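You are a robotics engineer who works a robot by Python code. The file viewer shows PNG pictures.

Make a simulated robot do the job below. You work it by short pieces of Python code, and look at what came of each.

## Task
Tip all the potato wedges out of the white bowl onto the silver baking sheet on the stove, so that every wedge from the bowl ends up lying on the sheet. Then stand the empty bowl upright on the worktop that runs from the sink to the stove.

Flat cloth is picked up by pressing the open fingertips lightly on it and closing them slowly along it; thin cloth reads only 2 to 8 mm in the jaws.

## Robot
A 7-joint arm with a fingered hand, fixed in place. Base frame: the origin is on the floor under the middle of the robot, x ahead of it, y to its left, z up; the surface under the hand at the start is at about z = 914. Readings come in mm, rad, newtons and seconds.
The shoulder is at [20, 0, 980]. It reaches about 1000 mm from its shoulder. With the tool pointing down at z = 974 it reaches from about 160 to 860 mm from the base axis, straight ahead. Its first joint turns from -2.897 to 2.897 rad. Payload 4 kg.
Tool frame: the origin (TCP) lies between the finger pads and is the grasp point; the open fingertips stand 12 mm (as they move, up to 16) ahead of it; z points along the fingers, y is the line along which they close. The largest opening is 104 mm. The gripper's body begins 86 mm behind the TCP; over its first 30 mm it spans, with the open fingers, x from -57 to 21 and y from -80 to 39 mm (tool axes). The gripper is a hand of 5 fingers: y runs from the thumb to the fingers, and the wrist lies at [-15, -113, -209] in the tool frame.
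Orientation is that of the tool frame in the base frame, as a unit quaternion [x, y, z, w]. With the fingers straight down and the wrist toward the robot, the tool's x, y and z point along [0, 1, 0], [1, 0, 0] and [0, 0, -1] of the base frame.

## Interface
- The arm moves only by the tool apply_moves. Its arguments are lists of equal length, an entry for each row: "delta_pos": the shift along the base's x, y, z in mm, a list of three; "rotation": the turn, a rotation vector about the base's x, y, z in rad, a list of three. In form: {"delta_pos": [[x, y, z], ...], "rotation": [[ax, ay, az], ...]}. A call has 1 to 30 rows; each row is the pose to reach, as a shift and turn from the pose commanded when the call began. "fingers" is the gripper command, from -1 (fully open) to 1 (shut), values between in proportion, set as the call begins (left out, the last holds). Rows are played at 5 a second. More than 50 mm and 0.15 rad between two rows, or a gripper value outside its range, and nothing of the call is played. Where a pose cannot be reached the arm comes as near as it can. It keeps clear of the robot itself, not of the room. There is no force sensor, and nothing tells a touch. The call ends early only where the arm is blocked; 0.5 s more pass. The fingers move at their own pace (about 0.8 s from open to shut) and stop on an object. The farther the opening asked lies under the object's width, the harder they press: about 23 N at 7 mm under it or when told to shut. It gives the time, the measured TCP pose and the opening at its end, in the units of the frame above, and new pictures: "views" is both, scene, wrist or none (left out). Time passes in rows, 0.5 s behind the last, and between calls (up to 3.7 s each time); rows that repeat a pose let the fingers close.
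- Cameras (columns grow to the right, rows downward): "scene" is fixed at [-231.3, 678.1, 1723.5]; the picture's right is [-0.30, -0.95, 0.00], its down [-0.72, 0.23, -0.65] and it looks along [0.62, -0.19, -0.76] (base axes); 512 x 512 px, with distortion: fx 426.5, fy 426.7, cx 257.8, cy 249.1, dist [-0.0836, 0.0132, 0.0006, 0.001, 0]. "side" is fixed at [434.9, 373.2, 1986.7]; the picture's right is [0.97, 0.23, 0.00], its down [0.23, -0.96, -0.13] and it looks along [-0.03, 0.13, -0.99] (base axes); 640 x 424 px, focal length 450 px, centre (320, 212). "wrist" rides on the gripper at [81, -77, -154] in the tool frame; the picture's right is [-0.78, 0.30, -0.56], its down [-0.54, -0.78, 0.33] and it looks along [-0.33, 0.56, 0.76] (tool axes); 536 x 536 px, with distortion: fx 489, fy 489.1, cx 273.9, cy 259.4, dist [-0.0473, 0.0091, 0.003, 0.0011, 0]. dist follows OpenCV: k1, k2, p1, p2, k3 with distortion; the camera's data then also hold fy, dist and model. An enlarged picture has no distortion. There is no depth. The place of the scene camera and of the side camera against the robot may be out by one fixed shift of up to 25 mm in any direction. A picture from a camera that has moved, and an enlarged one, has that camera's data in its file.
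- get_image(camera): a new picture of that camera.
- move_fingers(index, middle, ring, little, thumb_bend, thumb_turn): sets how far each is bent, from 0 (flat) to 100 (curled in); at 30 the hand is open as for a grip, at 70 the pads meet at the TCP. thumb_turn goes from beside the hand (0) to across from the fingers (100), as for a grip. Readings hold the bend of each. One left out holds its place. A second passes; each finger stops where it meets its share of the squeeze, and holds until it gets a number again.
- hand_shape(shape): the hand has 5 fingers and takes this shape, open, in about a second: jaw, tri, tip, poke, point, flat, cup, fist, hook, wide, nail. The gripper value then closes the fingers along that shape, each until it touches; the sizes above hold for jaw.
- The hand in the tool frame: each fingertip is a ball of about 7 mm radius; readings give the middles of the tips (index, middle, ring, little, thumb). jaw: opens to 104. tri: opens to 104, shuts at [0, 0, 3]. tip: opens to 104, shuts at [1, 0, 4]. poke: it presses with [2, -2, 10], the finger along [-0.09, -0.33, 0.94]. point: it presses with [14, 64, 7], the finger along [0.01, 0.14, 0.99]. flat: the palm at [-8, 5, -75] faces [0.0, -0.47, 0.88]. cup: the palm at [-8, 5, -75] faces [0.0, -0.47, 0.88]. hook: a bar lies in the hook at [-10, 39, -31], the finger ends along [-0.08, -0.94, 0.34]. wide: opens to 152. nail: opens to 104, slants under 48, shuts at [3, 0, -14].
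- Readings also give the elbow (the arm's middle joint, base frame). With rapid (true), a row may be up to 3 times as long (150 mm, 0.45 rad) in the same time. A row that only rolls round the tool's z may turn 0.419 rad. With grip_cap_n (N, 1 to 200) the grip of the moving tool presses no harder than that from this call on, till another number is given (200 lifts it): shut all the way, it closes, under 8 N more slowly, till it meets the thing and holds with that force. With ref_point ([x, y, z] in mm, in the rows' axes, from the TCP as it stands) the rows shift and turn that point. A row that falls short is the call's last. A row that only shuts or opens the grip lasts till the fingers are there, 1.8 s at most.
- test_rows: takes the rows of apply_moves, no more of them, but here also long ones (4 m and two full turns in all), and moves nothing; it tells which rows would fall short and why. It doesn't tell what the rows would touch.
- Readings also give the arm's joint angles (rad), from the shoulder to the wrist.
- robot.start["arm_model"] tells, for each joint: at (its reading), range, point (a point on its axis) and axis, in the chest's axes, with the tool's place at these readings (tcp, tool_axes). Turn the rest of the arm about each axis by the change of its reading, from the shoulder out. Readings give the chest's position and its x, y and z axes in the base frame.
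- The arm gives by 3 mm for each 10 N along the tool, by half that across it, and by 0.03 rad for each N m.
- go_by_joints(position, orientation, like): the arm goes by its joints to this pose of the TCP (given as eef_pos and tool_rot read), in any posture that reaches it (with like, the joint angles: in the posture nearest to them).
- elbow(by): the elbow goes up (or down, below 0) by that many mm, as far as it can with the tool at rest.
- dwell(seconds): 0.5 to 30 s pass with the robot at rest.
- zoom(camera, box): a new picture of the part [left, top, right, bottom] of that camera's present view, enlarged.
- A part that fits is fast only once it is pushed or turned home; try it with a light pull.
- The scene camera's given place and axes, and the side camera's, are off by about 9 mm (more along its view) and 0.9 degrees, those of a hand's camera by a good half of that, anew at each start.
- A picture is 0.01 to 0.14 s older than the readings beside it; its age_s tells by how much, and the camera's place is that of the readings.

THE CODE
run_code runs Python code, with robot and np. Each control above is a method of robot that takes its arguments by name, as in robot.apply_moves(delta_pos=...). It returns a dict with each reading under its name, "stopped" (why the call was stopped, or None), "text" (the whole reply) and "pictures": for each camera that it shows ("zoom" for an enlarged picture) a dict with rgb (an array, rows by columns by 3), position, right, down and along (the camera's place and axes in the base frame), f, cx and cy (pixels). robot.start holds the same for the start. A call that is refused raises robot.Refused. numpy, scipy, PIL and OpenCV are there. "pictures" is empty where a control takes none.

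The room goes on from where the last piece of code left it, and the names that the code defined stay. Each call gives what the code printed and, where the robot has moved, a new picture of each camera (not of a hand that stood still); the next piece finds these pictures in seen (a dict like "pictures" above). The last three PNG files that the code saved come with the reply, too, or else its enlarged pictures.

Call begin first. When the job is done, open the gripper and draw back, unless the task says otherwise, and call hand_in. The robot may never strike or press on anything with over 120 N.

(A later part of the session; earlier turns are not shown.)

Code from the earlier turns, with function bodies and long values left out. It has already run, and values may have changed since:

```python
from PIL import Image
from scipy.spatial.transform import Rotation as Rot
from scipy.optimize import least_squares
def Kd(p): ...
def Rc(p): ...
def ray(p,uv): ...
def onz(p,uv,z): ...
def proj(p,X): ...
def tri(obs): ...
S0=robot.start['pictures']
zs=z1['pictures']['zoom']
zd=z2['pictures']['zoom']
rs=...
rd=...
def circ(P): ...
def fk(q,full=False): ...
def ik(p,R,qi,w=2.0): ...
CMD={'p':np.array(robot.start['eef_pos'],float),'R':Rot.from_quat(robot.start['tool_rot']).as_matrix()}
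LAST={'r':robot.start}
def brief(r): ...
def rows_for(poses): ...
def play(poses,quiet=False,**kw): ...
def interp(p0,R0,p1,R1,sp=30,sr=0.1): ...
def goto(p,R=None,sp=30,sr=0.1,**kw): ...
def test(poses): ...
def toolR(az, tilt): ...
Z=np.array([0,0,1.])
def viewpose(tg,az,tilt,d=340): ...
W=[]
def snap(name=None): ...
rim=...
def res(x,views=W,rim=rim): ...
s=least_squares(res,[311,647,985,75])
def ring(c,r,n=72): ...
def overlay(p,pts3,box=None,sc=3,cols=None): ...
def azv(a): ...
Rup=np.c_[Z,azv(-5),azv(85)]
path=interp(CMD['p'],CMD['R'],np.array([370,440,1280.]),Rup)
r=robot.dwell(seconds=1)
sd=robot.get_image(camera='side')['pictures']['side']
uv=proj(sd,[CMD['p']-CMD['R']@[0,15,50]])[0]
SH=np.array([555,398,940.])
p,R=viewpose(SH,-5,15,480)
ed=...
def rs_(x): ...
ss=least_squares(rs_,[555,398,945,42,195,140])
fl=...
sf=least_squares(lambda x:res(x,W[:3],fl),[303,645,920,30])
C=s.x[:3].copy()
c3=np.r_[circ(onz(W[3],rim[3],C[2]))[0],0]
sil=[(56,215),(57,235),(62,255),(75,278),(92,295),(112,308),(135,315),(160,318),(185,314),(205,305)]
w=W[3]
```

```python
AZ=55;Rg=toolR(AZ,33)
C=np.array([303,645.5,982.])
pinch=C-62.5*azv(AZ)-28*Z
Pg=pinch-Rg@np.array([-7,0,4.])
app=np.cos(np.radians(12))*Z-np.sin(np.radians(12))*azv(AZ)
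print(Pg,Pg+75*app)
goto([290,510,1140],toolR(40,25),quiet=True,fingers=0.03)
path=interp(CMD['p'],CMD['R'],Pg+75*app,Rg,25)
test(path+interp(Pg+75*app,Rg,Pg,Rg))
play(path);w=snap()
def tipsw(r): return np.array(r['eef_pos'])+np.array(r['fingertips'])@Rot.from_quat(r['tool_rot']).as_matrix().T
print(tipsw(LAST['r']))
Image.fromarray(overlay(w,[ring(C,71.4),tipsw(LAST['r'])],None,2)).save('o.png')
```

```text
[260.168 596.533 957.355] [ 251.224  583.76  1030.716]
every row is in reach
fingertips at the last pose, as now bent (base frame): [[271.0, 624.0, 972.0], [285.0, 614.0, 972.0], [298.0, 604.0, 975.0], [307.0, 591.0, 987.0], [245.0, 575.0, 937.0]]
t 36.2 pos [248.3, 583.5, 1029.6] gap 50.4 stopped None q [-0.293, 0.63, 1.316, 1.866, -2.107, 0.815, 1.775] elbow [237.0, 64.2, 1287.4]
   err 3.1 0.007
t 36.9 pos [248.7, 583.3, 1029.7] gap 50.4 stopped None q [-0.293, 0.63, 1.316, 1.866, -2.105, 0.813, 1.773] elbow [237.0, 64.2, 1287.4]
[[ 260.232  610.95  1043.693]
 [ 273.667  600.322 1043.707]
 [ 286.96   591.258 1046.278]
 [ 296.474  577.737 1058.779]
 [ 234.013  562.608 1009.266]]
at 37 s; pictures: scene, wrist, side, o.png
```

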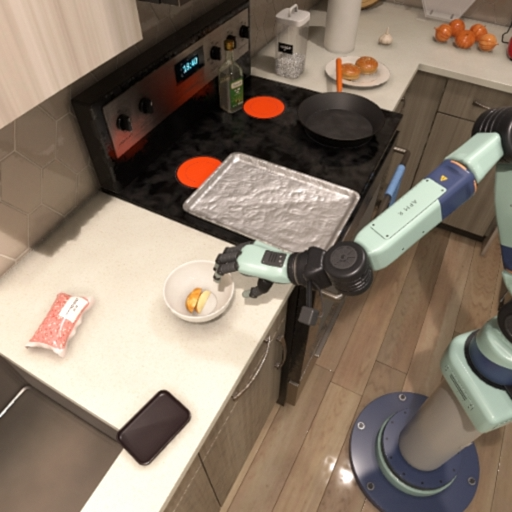

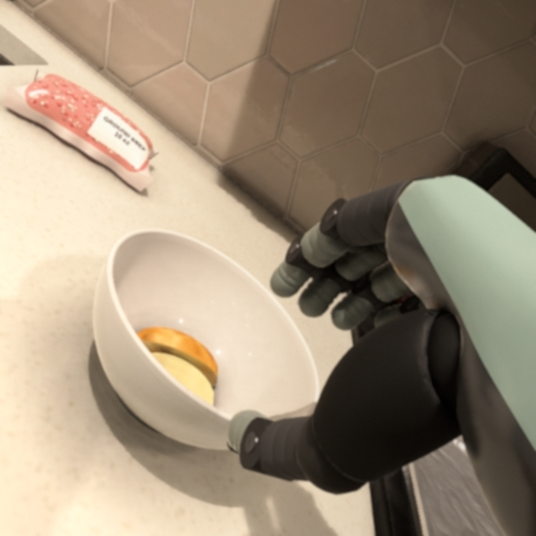

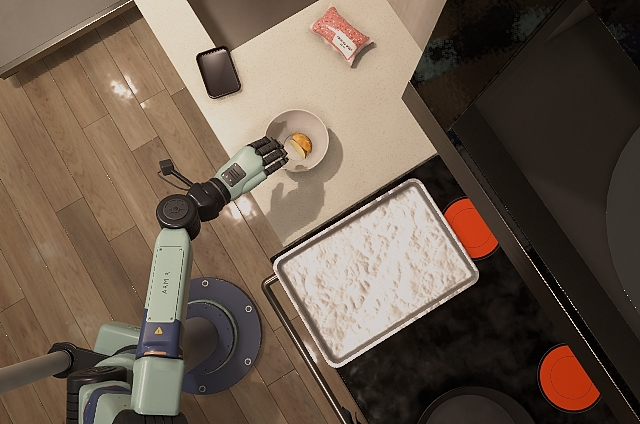

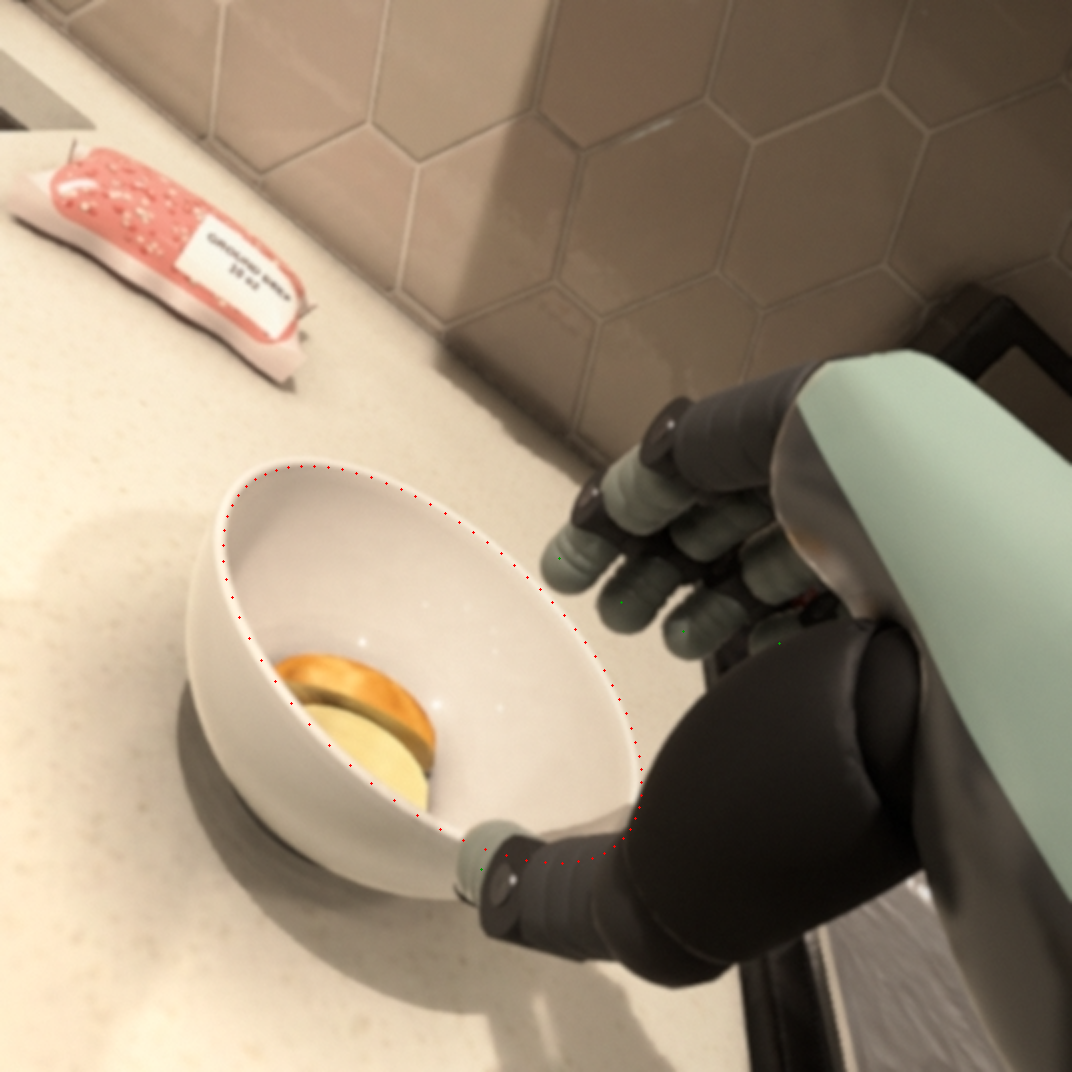

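```python
prof=np.array([(73,0),(70,-12),(66,-24),(60,-36),(49,-48),(36,-60),(33,-66)])
BP=np.vstack([ring([0,0,z],r,36) for r,z in prof])
HOLD={'R':Rg.copy(),'d':Pg-C}   # tool orientation and TCP offset for an upright bowl (rim centre as origin)
SHC=np.array([549,399,0.])
def pour_pose(th,lipaz=115,low=962,back=35,yaw=0,extra=0):
    ld=azv(lipaz);ax=np.cross(Z,ld)
    Rb=Rot.from_rotvec(ax*np.radians(th)).as_matrix()@Rot.from_rotvec(Z*np.radians(yaw)).as_matrix()
    lip=Rot.from_rotvec(ax*np.radians(th)).apply(72*ld)
    c=SHC-back*ld-lip*[1,1,0]
    c[2]=low+extra-(BP@Rb.T)[:,2].min()
    return c+Rb@HOLD['d'],Rb@HOLD['R']
q=np.array(LAST['r']['joint angles'])
for th in range(0,141,10):
    p,R=pour_pose(th);q,e=ik(p,R,q);pts=fk(q,True)[2]
    print(th,p.round(),'cam',(p+R@[81,-77,-154]).round(),'wrist',pts[5].round(),'elb',pts[3].round(),q.round(2),round(e,1))
_=test([pour_pose(0,extra=60)]+[pour_pose(th) for th in range(0,141,10)])
goto(Pg+35*app,Rg,sp=14)
goto(Pg,Rg,sp=9);w=snap();print(tipsw(LAST['r']))
Image.fromarray(overlay(w,[ring(C,71.4),tipsw(LAST['r'])],None,2)).save('o.png')
```

```text
0 [ 551.  253. 1003.] cam [ 400.  178. 1091.] wrist [ 444.   73. 1117.] elb [ 207. -193. 1249.] [ 0.8   0.78  1.36  1.87 -2.37 -0.11  1.5 ] 0.0
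10 [ 553.  251. 1013.] cam [ 395.  189. 1100.] wrist [ 436.   90. 1145.] elb [ 176. -144. 1295.] [ 0.74  0.59  1.26  1.85 -2.4  -0.15  1.55] 0.0
20 [ 552.  251. 1021.] cam [ 388.  203. 1104.] wrist [ 425.  112. 1168.] elb [ 147.  -92. 1326.] [ 0.63  0.42  1.11  1.84 -2.45 -0.18  1.61] 0.0
30 [ 551.  254. 1027.] cam [ 381.  219. 1105.] wrist [ 413.  140. 1185.] elb [ 120.  -43. 1344.] [ 0.41  0.29  0.88  1.83 -2.59 -0.19  1.73] 0.0
40 [ 548.  260. 1032.] cam [ 373.  236. 1101.] wrist [ 398.  171. 1194.] elb [  98.   -2. 1352.] [ 0.02  0.21  0.51  1.82 -2.86 -0.19  1.97] 0.1
50 [ 545.  268. 1035.] cam [ 364.  254. 1094.] wrist [ 382.  205. 1198.] elb [  68.   57. 1353.] [-0.87  0.2  -0.41  1.81 -2.86 -0.2   1.97] 0.2
60 [ 540.  278. 1042.] cam [ 355.  273. 1089.] wrist [ 366.  241. 1201.] elb [  36.  116. 1342.] [-1.44  0.31 -0.99  1.79 -2.86 -0.24  1.98] 0.1
70 [ 534.  291. 1048.] cam [ 347.  292. 1082.] wrist [ 348.  278. 1198.] elb [   5.  171. 1319.] [-1.66  0.47 -1.24  1.77 -2.86 -0.27  1.98] 0.0
80 [ 527.  305. 1055.] cam [ 338.  310. 1074.] wrist [ 331.  314. 1191.] elb [ -24.  219. 1287.] [-1.77  0.63 -1.37  1.74 -2.86 -0.32  1.97] 0.0
90 [ 520.  320. 1061.] cam [ 330.  327. 1065.] wrist [ 315.  349. 1179.] elb [ -48.  261. 1247.] [-1.83  0.79 -1.45  1.71 -2.86 -0.36  1.96] 0.0
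100 [ 513.  336. 1064.] cam [ 323.  343. 1053.] wrist [ 300.  382. 1160.] elb [ -68.  296. 1202.] [-1.86  0.95 -1.52  1.68 -2.86 -0.4   1.95] 0.0
110 [ 505.  352. 1063.] cam [ 317.  356. 1037.] wrist [ 286.  411. 1135.] elb [ -83.  323. 1151.] [-1.88  1.1  -1.57  1.66 -2.86 -0.43  1.92] 0.0
120 [ 498.  367. 1060.] cam [ 312.  366. 1020.] wrist [ 274.  436. 1105.] elb [ -94.  343. 1098.] [-1.89  1.25 -1.61  1.63 -2.86 -0.46  1.9 ] 0.0
130 [ 491.  382. 1054.] cam [ 309.  374. 1001.] wrist [ 265.  456. 1071.] elb [-100.  355. 1043.] [-1.9   1.4  -1.65  1.61 -2.86 -0.49  1.87] 0.0
140 [ 485.  396. 1045.] cam [306. 378. 980.] wrist [ 258.  470. 1033.] elb [-102.  360.  988.] [-1.9   1.55 -1.69  1.6  -2.86 -0.51  1.84] 0.0
every row is in reach
fingertips at the last pose, as now bent (base frame): [[507.0, 400.0, 1022.0], [510.0, 413.0, 1031.0], [511.0, 428.0, 1038.0], [505.0, 447.0, 1039.0], [465.0, 383.0, 1069.0]]
t 38.1 pos [255.3, 590.1, 990.2] gap 50.4 stopped None q [-0.34, 0.716, 1.253, 1.883, -2.236, 0.852, 1.855] elbow [254.8, 83.7, 1267.0]
   err 1.6 0.005
t 39.4 pos [258.4, 595.5, 958.5] gap 50.4 stopped None q [-0.382, 0.789, 1.206, 1.888, -2.334, 0.892, 1.909] elbow [269.3, 101.3, 1248.3]
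   err 2.3 0.006
t 40.1 pos [258.4, 595.6, 958.6] gap 50.4 stopped None q [-0.382, 0.789, 1.206, 1.888, -2.334, 0.892, 1.909] elbow [269.3, 101.3, 1248.3]
[[269.932 623.25  972.593]
 [283.367 612.622 972.607]
 [296.66  603.558 975.178]
 [306.174 590.037 987.679]
 [243.713 574.908 938.166]]
at 40 s; pictures: scene, wrist, side, o.png
```

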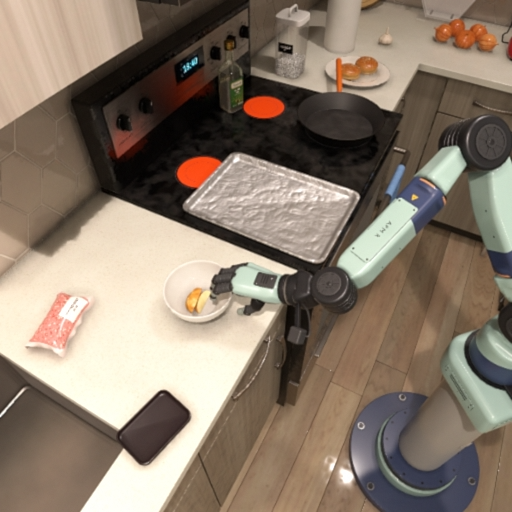

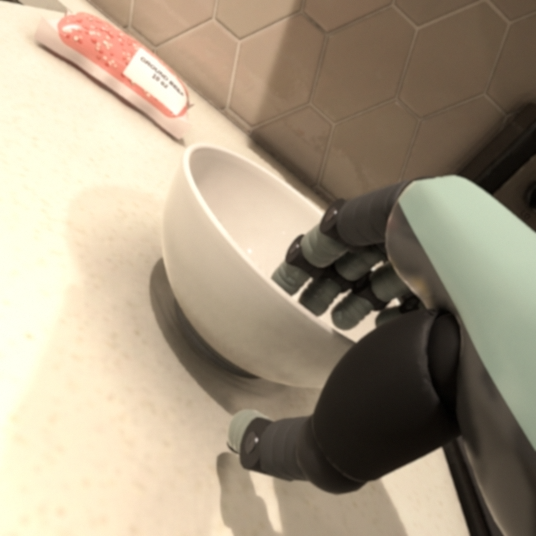

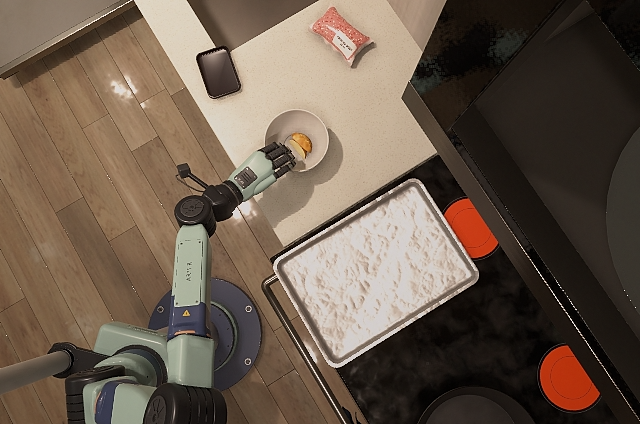

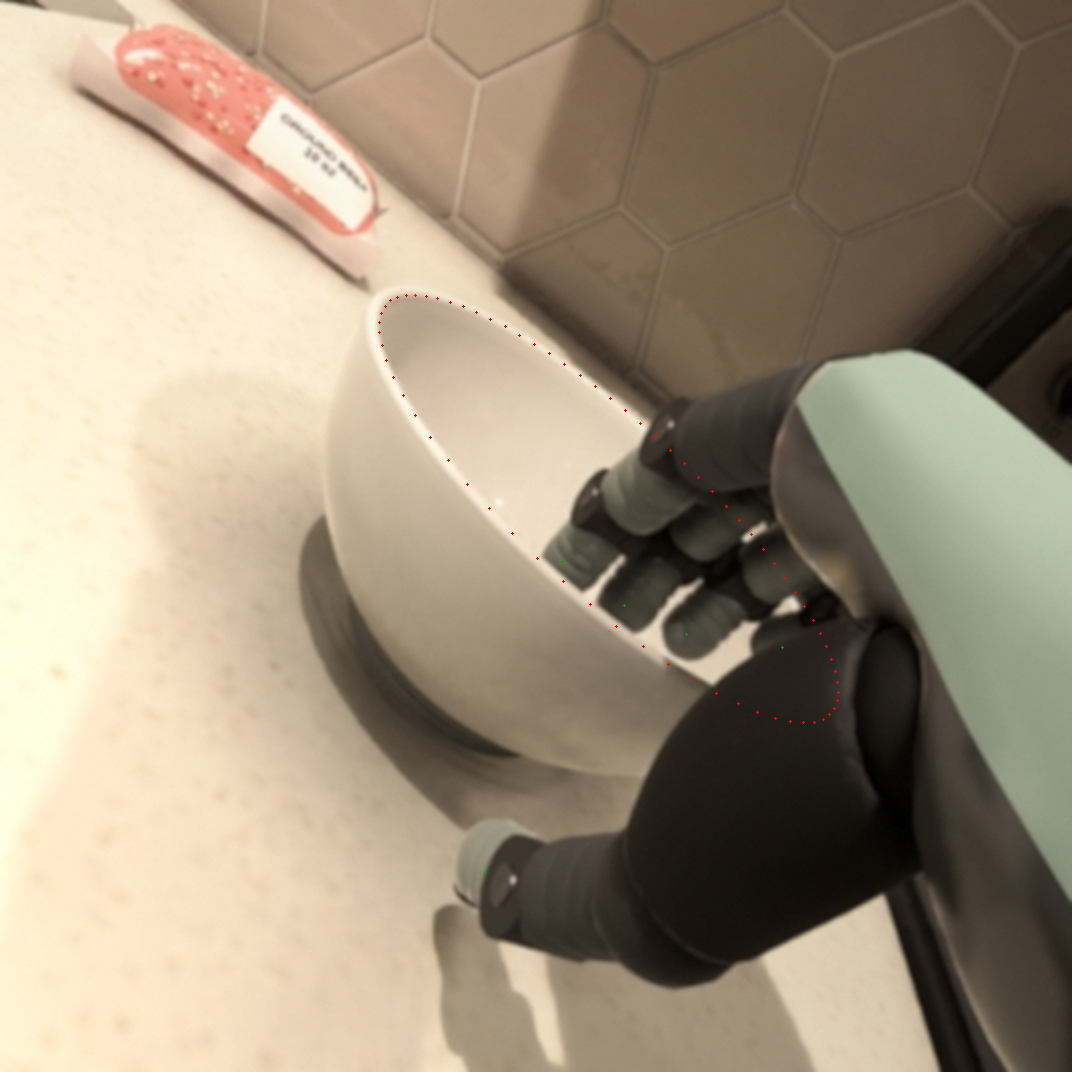

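```python
def hold(n=3,**kw): return play([(CMD['p'].copy(),CMD['R'].copy())]*n,**kw)
goto(Pg+[1.5,1,-2],Rg,fingers=0.35,quiet=True)
r=hold(2,fingers=0.6);print(r['bend'],r['fingertips'])
r=hold(2,fingers=0.75);print(r['bend'],r['fingertips'])
r=hold(5,fingers=1.0);print(r['bend'],r['fingertips'])
w=snap();r=LAST['r'];print(r['bend'],r['fingertips']);print(tipsw(r))
Image.fromarray(overlay(w,[ring(C,71.4),tipsw(LAST['r'])],None,2)).save('o.png')
za=robot.zoom(camera='scene',box=[150,230,290,350]);Image.fromarray(za['pictures']['zoom']['rgb']).save('z.png')
```

```text
t 42.5 pos [260.5, 597.1, 956.7] gap 22.5 stopped None q [-0.384, 0.796, 1.201, 1.883, -2.34, 0.887, 1.908] elbow [274.1, 101.4, 1246.4]
   err 1.8 0.008
[62.0, 62.0, 62.0, 62.0, 61.0, 100.0] [[5.7, 17.5, 3.9], [-10.9, 16.4, 4.0], [-27.0, 18.1, 0.7], [-41.9, 19.0, -12.6], [-0.2, -19.3, 2.6]]
t 43.9 pos [260.3, 597.0, 956.2] gap 14.2 stopped None q [-0.384, 0.796, 1.201, 1.885, -2.342, 0.887, 1.909] elbow [274.1, 101.4, 1246.4]
   err 1.7 0.008
[70.0, 67.0, 66.0, 62.0, 65.0, 100.0] [[6.2, 10.0, 2.0], [-10.2, 13.0, 3.0], [-27.7, 10.8, 1.3], [-41.9, 19.0, -12.6], [-0.5, -10.9, 2.0]]
t 45.3 pos [260.2, 597.3, 956.3] gap 8.4 stopped None q [-0.384, 0.796, 1.201, 1.885, -2.347, 0.887, 1.909] elbow [274.1, 101.4, 1246.4]
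   err 1.8 0.007
[70.0, 70.0, 68.0, 63.0, 68.0, 100.0] [[3.9, 8.0, 2.4], [-9.7, 7.1, 2.1], [-27.3, 10.0, 0.2], [-42.0, 19.1, -13.2], [1.3, -7.0, 1.2]]
t 46.0 pos [260.2, 597.3, 956.4] gap 8.4 stopped None q [-0.384, 0.796, 1.201, 1.885, -2.346, 0.887, 1.909] elbow [274.1, 101.4, 1246.4]
[70.0, 70.0, 68.0, 63.0, 68.0, 100.0] [[3.9, 8.0, 2.4], [-9.7, 7.1, 2.1], [-28.2, 9.4, 0.5], [-42.0, 19.1, -13.2], [1.3, -7.0, 1.2]]
[[261.562 606.122 958.699]
 [272.21  597.61  958.538]
 [288.002 587.943 961.231]
 [299.674 580.719 978.078]
 [256.17  593.729 951.589]]
at 46 s; pictures: scene, wrist, side, o.png, z.png
```

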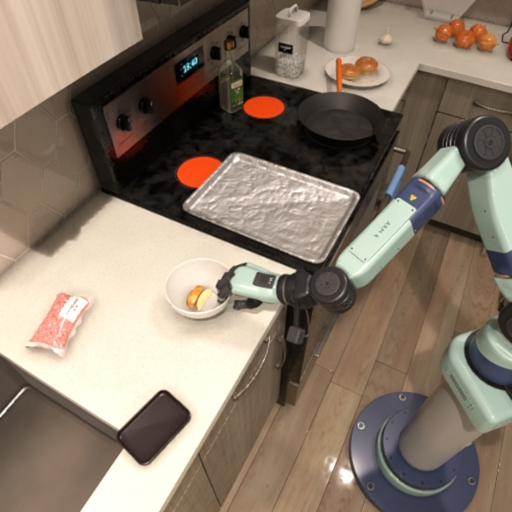

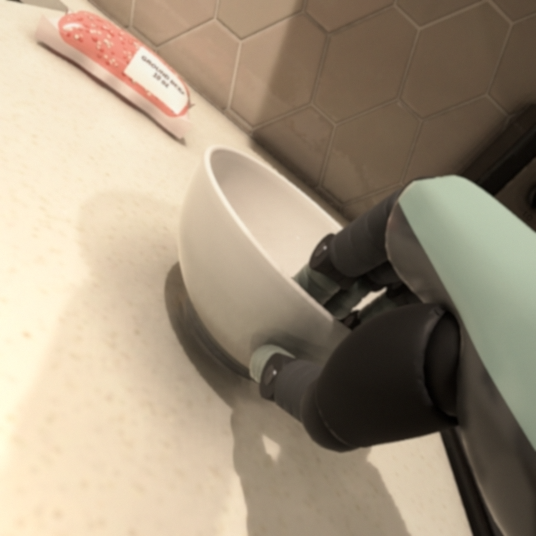

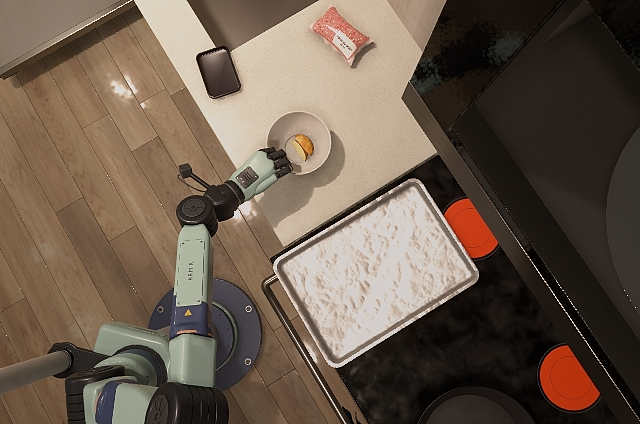

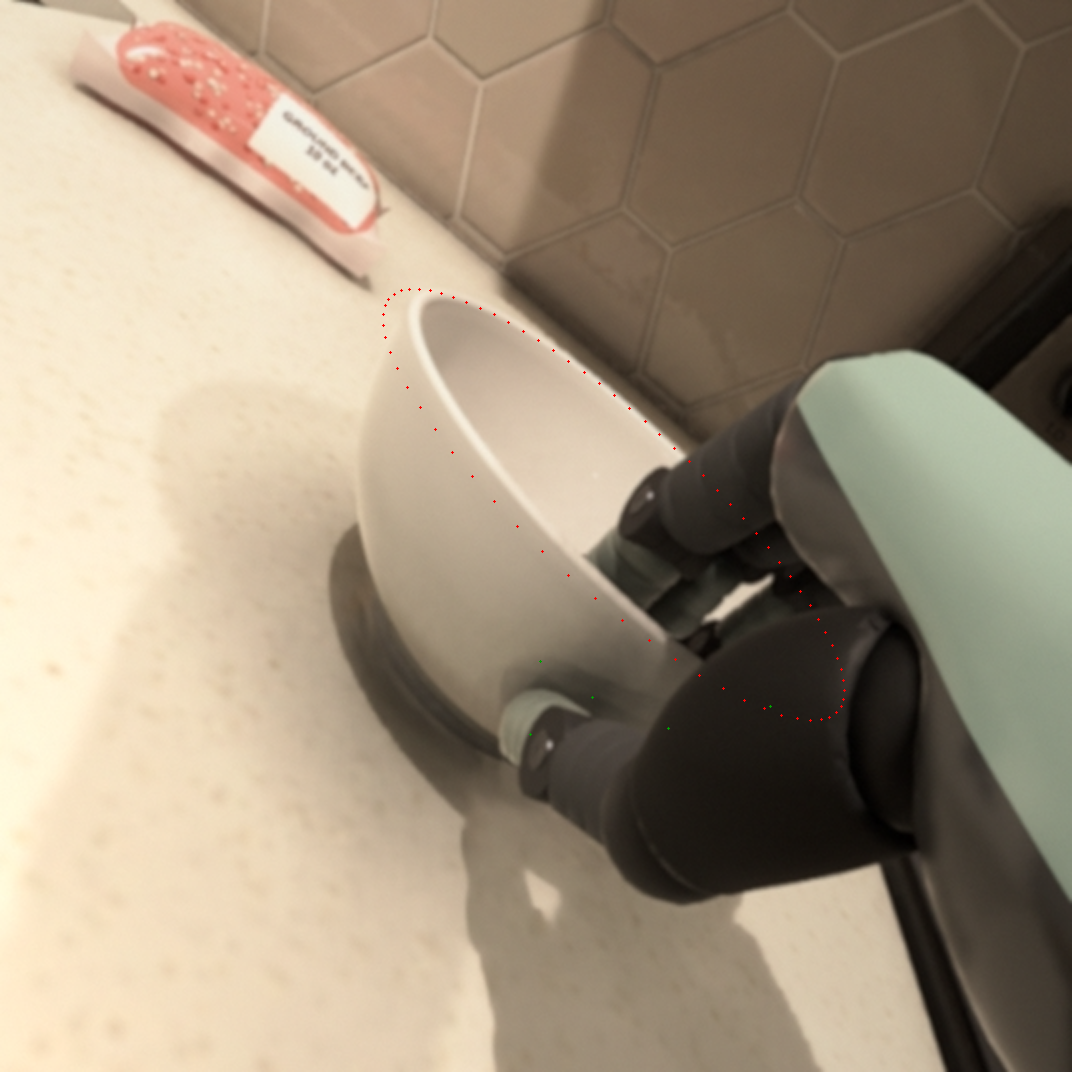

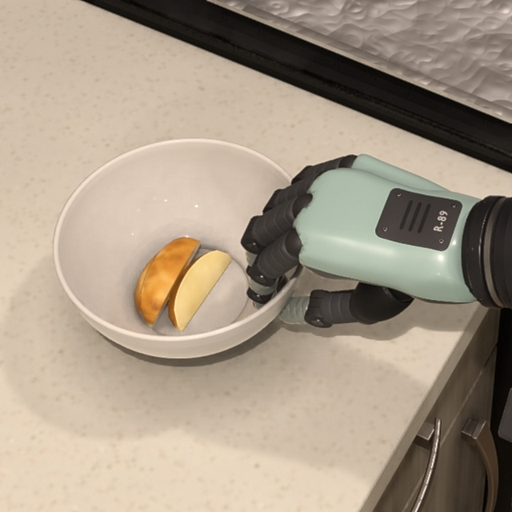

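```python
Wg=W[-1];Pg2=CMD['p'].copy()
goto(Pg2+[0,0,20],Rg,sp=4)
robot.dwell(seconds=1.5)
w=snap();r=LAST['r'];print(r['bend'],r['fingertips'])
a=overlay(Wg,[],[150,120,420,420],2);b=overlay(w,[],[150,120,420,420],2)
Image.fromarray(np.hstack([a,b])).save('o.png')
za=robot.zoom(camera='scene',box=[150,230,290,350]);Image.fromarray(za['pictures']['zoom']['rgb']).save('z.png')
zb=robot.zoom(camera='side',box=[230,100,360,190]);Image.fromarray(zb['pictures']['zoom']['rgb']).save('z2.png')
```

```text
t 47.6 pos [260.0, 596.0, 975.4] gap 7.8 stopped None q [-0.363, 0.766, 1.234, 1.866, -2.274, 0.867, 1.857] elbow [264.1, 97.3, 1256.0]
   err 2.3 0.009
t 49.9 pos [259.6, 596.0, 975.2] gap 7.6 stopped None q [-0.363, 0.766, 1.234, 1.866, -2.278, 0.867, 1.859] elbow [264.1, 97.3, 1256.0]
[70.0, 71.0, 69.0, 63.0, 68.0, 100.0] [[6.2, 8.8, 3.5], [-10.4, 6.5, 3.1], [-26.2, 8.6, 0.2], [-42.6, 18.7, -12.1], [-0.1, -6.6, 1.3]]
at 50 s; pictures: scene, wrist, side, o.png, z.png, z2.png
```

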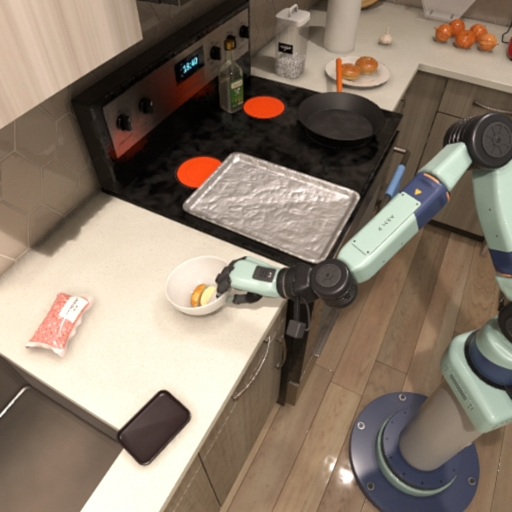

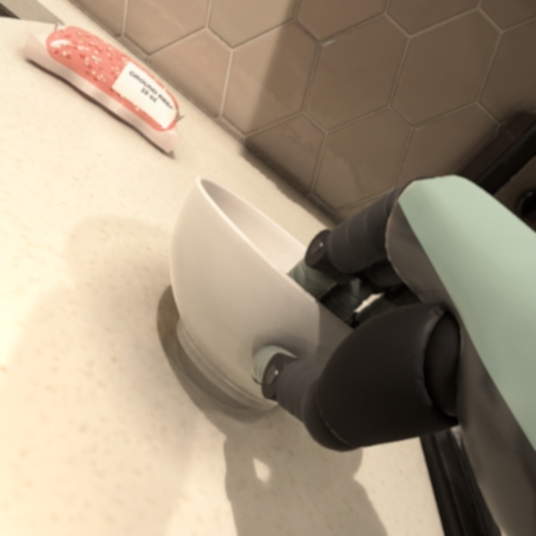

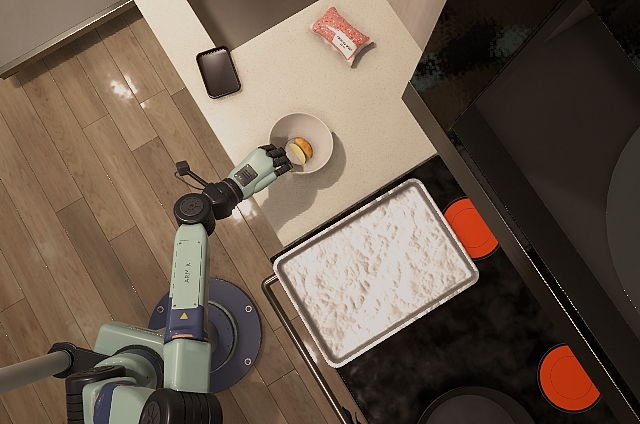

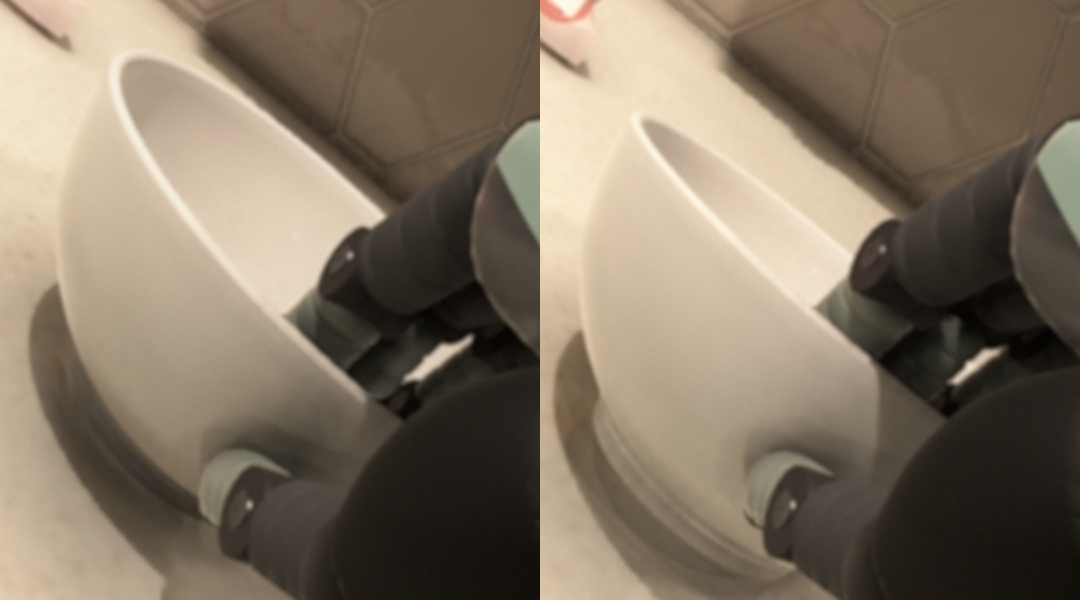

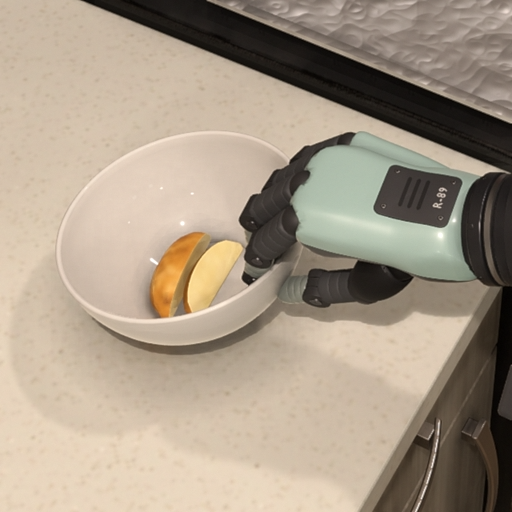

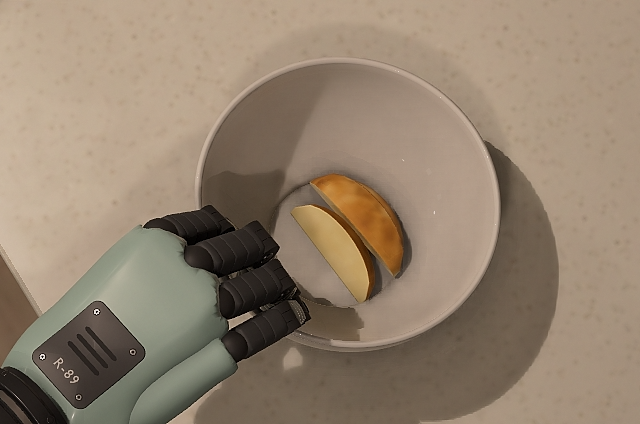

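```python
goto(Pg2+[0,0,35],Rg,sp=4)
w1=snap()
robot.dwell(seconds=3)
w=snap();r=LAST['r'];print(r['bend'],r['fingertips'])
ims=[overlay(x,[],[150,120,400,440],2) for x in (W[-3],W[-2],W[-1])]
Image.fromarray(np.hstack(ims)).save('o.png')
za=robot.zoom(camera='scene',box=[150,230,290,350]);Image.fromarray(za['pictures']['zoom']['rgb']).save('z.png')
zb=robot.zoom(camera='side',box=[230,100,360,190]);Image.fromarray(zb['pictures']['zoom']['rgb']).save('z2.png')
```

```text
t 51.6 pos [261.5, 595.8, 991.9] gap 8.1 stopped None q [-0.346, 0.737, 1.255, 1.859, -2.243, 0.852, 1.841] elbow [260.1, 85.2, 1262.8]
   err 2.3 0.007
t 52.3 pos [261.5, 596.0, 991.7] gap 8.1 stopped None q [-0.349, 0.735, 1.253, 1.857, -2.236, 0.85, 1.831] elbow [258.1, 87.4, 1260.9]
t 56.0 pos [261.6, 595.9, 991.7] gap 6.9 stopped None q [-0.349, 0.735, 1.253, 1.857, -2.234, 0.85, 1.831] elbow [258.1, 87.4, 1260.9]
[70.0, 71.0, 70.0, 66.0, 67.0, 100.0] [[3.7, 8.6, 3.4], [-10.4, 6.5, 3.1], [-27.5, 7.4, 0.3], [-43.0, 13.9, -11.6], [1.3, -7.4, 0.9]]
at 56 s; pictures: scene, wrist, side, o.png, z.png, z2.png
```

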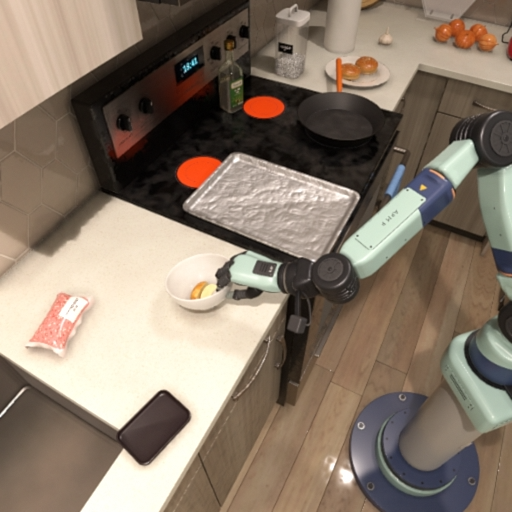

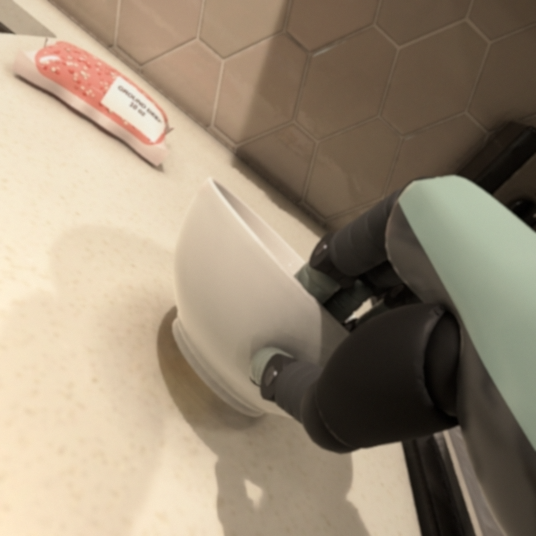

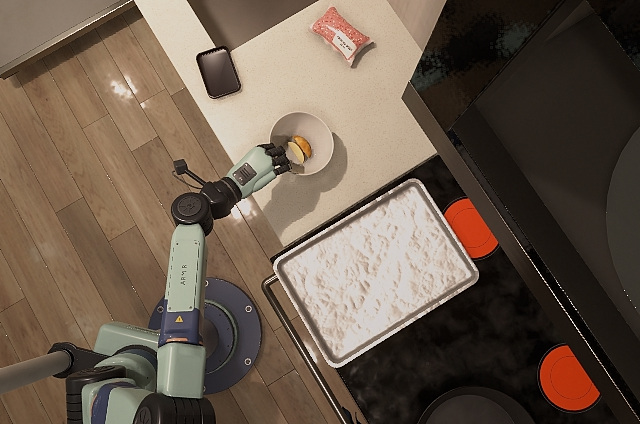

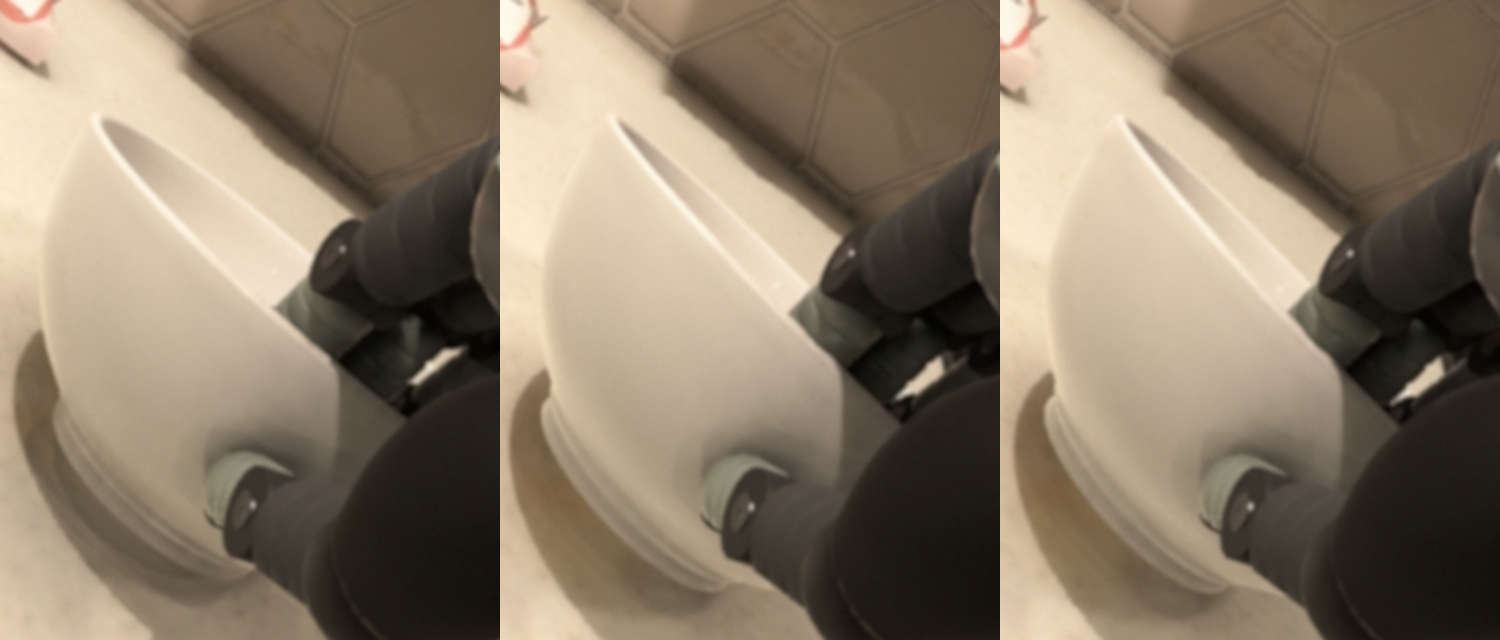

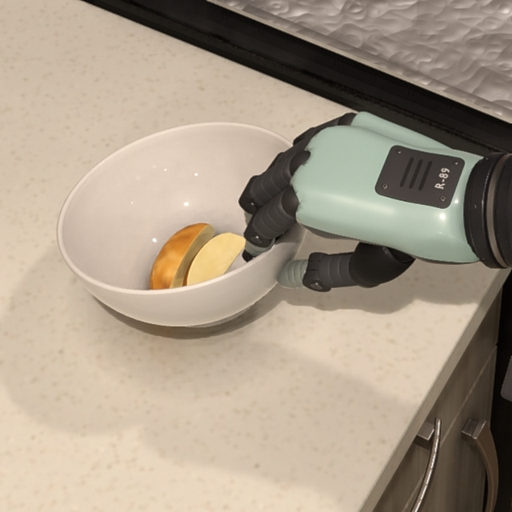

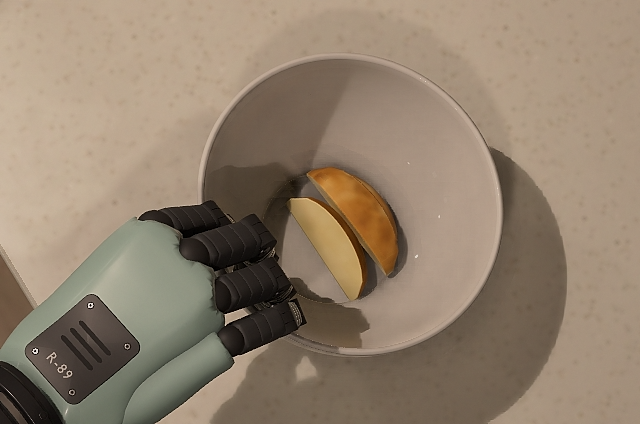

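```python
# shift the fixed cameras so that the first rim matches the wrist fit
def shiftfit(p,pts):
    c,r,_=circ(onz(p,pts,C[2]));k=72.6/r
    o=np.array(p['position']);cc=np.r_[c,C[2]]
    return C-(o+(cc-o)*k)
SHIFT={'scene':shiftfit(zs,rs),'side':shiftfit(zd,rd)};print(SHIFT)
def cal(p,name):
    q=dict(p);q['position']=np.array(p['position'])+SHIFT[name];return q
def bowlfit(obs,x0):
    def f(x):
        n=Rot.from_rotvec([x[3],x[4],0]).apply(Z);o=[]
        for p,pts,rad in obs:
            Rb=Rot.from_rotvec([x[3],x[4],0]).as_matrix()
            P=x[:3]+ring([0,0,0],rad,720)@Rb.T
            uv=proj(p,P);dist=np.linalg.norm(x[:3]-p['position'])/p['f']
            for a in np.array(pts,float):
                d=np.linalg.norm(uv-a,axis=1);i=d.argmin();t=uv[(i+1)%720]-uv[i-1];t/=np.linalg.norm(t)
                e=a-uv[i];o.append((t[0]*e[1]-t[1]*e[0])*dist)
        return np.array(o)
    s=least_squares(f,x0,x_scale=[1,1,1,.01,.01],diff_step=None)
    return s.x,np.std(s.fun)
A=cal(za['pictures']['zoom'],'scene');Bz=cal(zb['pictures']['zoom'],'side')
oa=[(57,228),(68,195),(105,160),(150,135),(215,122),(265,131),(290,146),(75,270),(110,287),(155,292),(200,286),(240,267),(280,238)]
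ob=[(198,190),(212,135),(255,83),(300,60),(345,53),(400,65),(455,102),(492,155),(503,210),(488,275),(445,328),(395,351),(350,355),(300,346)]
ow=[(211,179),(230,204),(260,240),(292,276),(315,298),(240,201),(270,229),(300,257)]
x,e=bowlfit([(A,oa,72.6),(Bz,ob,72.6),(W[-1],ow,71.4)],np.r_[308,640,1000,-0.25,0.2]);print(x,e)
Rb=Rot.from_rotvec([x[3],x[4],0]).as_matrix();n=Rb@Z
print('tilt',np.degrees(np.arccos(n[2])),'toward az',np.degrees(np.arctan2(n[1],n[0])),'lowest',(x[:3]+BP@Rb.T)[:,2].min())
Rt=Rot.from_quat(LAST['r']['tool_rot']).as_matrix();pt=np.array(LAST['r']['eef_pos'])
print('centre in tool',Rt.T@(x[:3]-pt),'normal in tool',Rt.T@n)
tb=(tipsw(LAST['r'])-x[:3])@Rb;print('tips r,z',np.c_[np.linalg.norm(tb[:,:2],axis=1),tb[:,2]])
rr=x[:3]+ring([0,0,0],72)@Rb.T
Image.fromarray(overlay(W[-1],[rr,x[:3]+ring([0,0,-66],36)@Rb.T],[150,120,400,440],2)).save('o.png')
```

```text
{'scene': array([ 11.275,   3.113, -24.415]), 'side': array([-12.695,   1.31 , -29.347])}
[319.35  637.783 998.447  -0.087   0.253] 0.9298151378000239
tilt 15.304629842316533 toward az 18.97613959394663 lowest 926.078535012609
centre in tool [-23.318  60.295  30.912] normal in tool [-0.158  0.702 -0.695]
tips r,z [[ 60.829 -21.427]
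 [ 58.441 -20.47 ]
 [ 59.343 -15.197]
 [ 65.933   0.075]
 [ 71.81  -30.541]]
at 56 s; pictures: o.png
```

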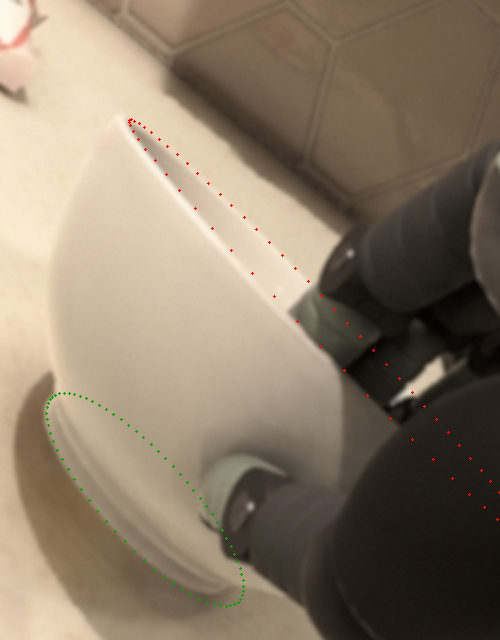

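```python
prof=np.array([(74,0),(71,-12),(67,-24),(61,-36),(51,-48),(38,-60),(36,-67)])
BP=np.vstack([ring([0,0,z],r,36) for r,z in prof])
HOLD={'R':Rb.T@CMD['R'],'d':Rb.T@(pt-x[:3])}
LIP=92
q=np.array(LAST['r']['joint angles'])
for th in range(20,151,10):
    p,R=pour_pose(th,LIP,back=40);q,e=ik(p,R,q);pts=fk(q,True)[2]
    print(th,p.round(),'cam',(p+R@[81,-77,-154]).round(),'wrist',pts[5].round(),'elb',pts[3].round(),q.round(2),round(e,1))
def smooth(p0,R0,p1,R1,n):
    rv=Rot.from_matrix(R1@R0.T).as_rotvec();o=[]
    for k in range(1,n+1):
        s_=0.5-0.5*np.cos(np.pi*k/n);o.append((p0+(np.array(p1)-p0)*s_,Rot.from_rotvec(rv*s_).as_matrix()@R0))
    return o
p1=CMD['p']+[0,0,65];p2,R2=pour_pose(20,LIP,back=40,extra=35)
path=smooth(CMD['p'],CMD['R'],p1,CMD['R'],7)+smooth(p1,CMD['R'],p2,R2,22)
t_=test(path+[pour_pose(th,LIP,back=40) for th in range(20,151,10)])
assert 'every row is in reach' in t_['text']
Wa=W[-1]
play(path);w=snap();r=LAST['r'];print(r['bend'],r['fingertips'])
Image.fromarray(np.hstack([overlay(a,[],[150,120,400,440],2) for a in (Wa,w)])).save('o.png')
za=robot.zoom(camera='scene',box=[180,110,380,290]);Image.fromarray(za['pictures']['zoom']['rgb']).save('z.png')
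zb=robot.zoom(camera='side',box=[250,170,510,380]);Image.fromarray(zb['pictures']['zoom']['rgb']).save('z2.png')
```

```text
20 [ 499.  245. 1027.] cam [ 331.  182. 1090.] wrist [ 367.   91. 1153.] elb [ 136. -173. 1298.] [ 0.98  0.58  1.56  2.04 -2.55 -0.01  1.52] 0.0
30 [ 499.  249. 1036.] cam [ 330.  198. 1108.] wrist [ 366.  119. 1186.] elb [  91.  -90. 1342.] [ 0.91  0.31  1.42  1.97 -2.55 -0.16  1.62] 0.0
40 [ 499.  257. 1042.] cam [ 330.  219. 1121.] wrist [ 365.  155. 1212.] elb [  68.  -33. 1356.] [ 0.6   0.15  1.11  1.9  -2.83 -0.28  1.92] 0.1
50 [ 498.  267. 1046.] cam [ 329.  244. 1129.] wrist [ 364.  196. 1230.] elb [  46.   32. 1358.] [-0.89  0.11 -0.4   1.81 -2.86 -0.41  1.97] 0.5
60 [ 498.  281. 1054.] cam [ 328.  272. 1139.] wrist [ 362.  242. 1246.] elb [  26.   97. 1347.] [-1.51  0.26 -1.05  1.72 -2.86 -0.55  1.99] 0.1
70 [ 497.  296. 1061.] cam [ 327.  302. 1145.] wrist [ 360.  292. 1256.] elb [  13.  155. 1327.] [-1.62  0.42 -1.2   1.61 -2.86 -0.69  1.99] 0.0
80 [ 497.  314. 1069.] cam [ 326.  334. 1149.] wrist [ 359.  343. 1261.] elb [   6.  207. 1298.] [-1.64  0.58 -1.26  1.49 -2.86 -0.84  1.97] 0.0
90 [ 496.  333. 1075.] cam [ 324.  366. 1149.] wrist [ 357.  395. 1258.] elb [   5.  252. 1264.] [-1.63  0.73 -1.31  1.37 -2.86 -0.98  1.94] 0.0
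100 [ 495.  352. 1077.] cam [ 323.  398. 1144.] wrist [ 355.  445. 1246.] elb [   9.  290. 1226.] [-1.61  0.87 -1.36  1.25 -2.86 -1.11  1.91] 0.0
110 [ 495.  372. 1076.] cam [ 322.  429. 1133.] wrist [ 353.  493. 1225.] elb [  17.  320. 1185.] [-1.58  1.   -1.4   1.12 -2.86 -1.24  1.86] 0.0
120 [ 494.  391. 1072.] cam [ 321.  457. 1117.] wrist [ 352.  536. 1197.] elb [  29.  343. 1143.] [-1.55  1.13 -1.45  1.   -2.86 -1.35  1.81] 0.0
130 [ 493.  409. 1064.] cam [ 320.  482. 1096.] wrist [ 351.  574. 1161.] elb [  42.  360. 1100.] [-1.51  1.25 -1.52  0.89 -2.86 -1.45  1.75] 0.0
140 [ 493.  426. 1053.] cam [ 320.  503. 1071.] wrist [ 349.  605. 1119.] elb [  57.  370. 1059.] [-1.47  1.36 -1.59  0.78 -2.86 -1.53  1.68] 0.0
150 [ 492.  441. 1040.] cam [ 319.  519. 1042.] wrist [ 349.  628. 1073.] elb [  70.  375. 1020.] [-1.44  1.47 -1.66  0.69 -2.86 -1.6   1.61] 0.0
every row is in reach
fingertips at the last pose, as now bent (base frame): [[493.0, 434.0, 1033.0], [503.0, 445.0, 1037.0], [516.0, 456.0, 1039.0], [523.0, 474.0, 1030.0], [489.0, 440.0, 1047.0]]
t 62.4 pos [498.5, 244.5, 1064.3] gap 6.9 stopped None q [1.07, 0.384, 1.567, 1.986, -2.093, -0.18, 1.206] elbow [86.0, -127.4, 1330.2]
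   err 2.0 0.003
t 63.1 pos [498.4, 244.5, 1064.2] gap 7.3 stopped None q [1.07, 0.384, 1.567, 1.986, -2.091, -0.18, 1.206] elbow [86.0, -127.4, 1330.2]
[70.0, 71.0, 70.0, 66.0, 67.0, 100.0] [[3.6, 8.3, 1.9], [-11.4, 5.3, 1.0], [-26.7, 7.2, 0.2], [-43.0, 13.9, -12.3], [-1.4, -7.9, 0.9]]
at 63 s; pictures: scene, wrist, side, o.png, z.png, z2.png
```

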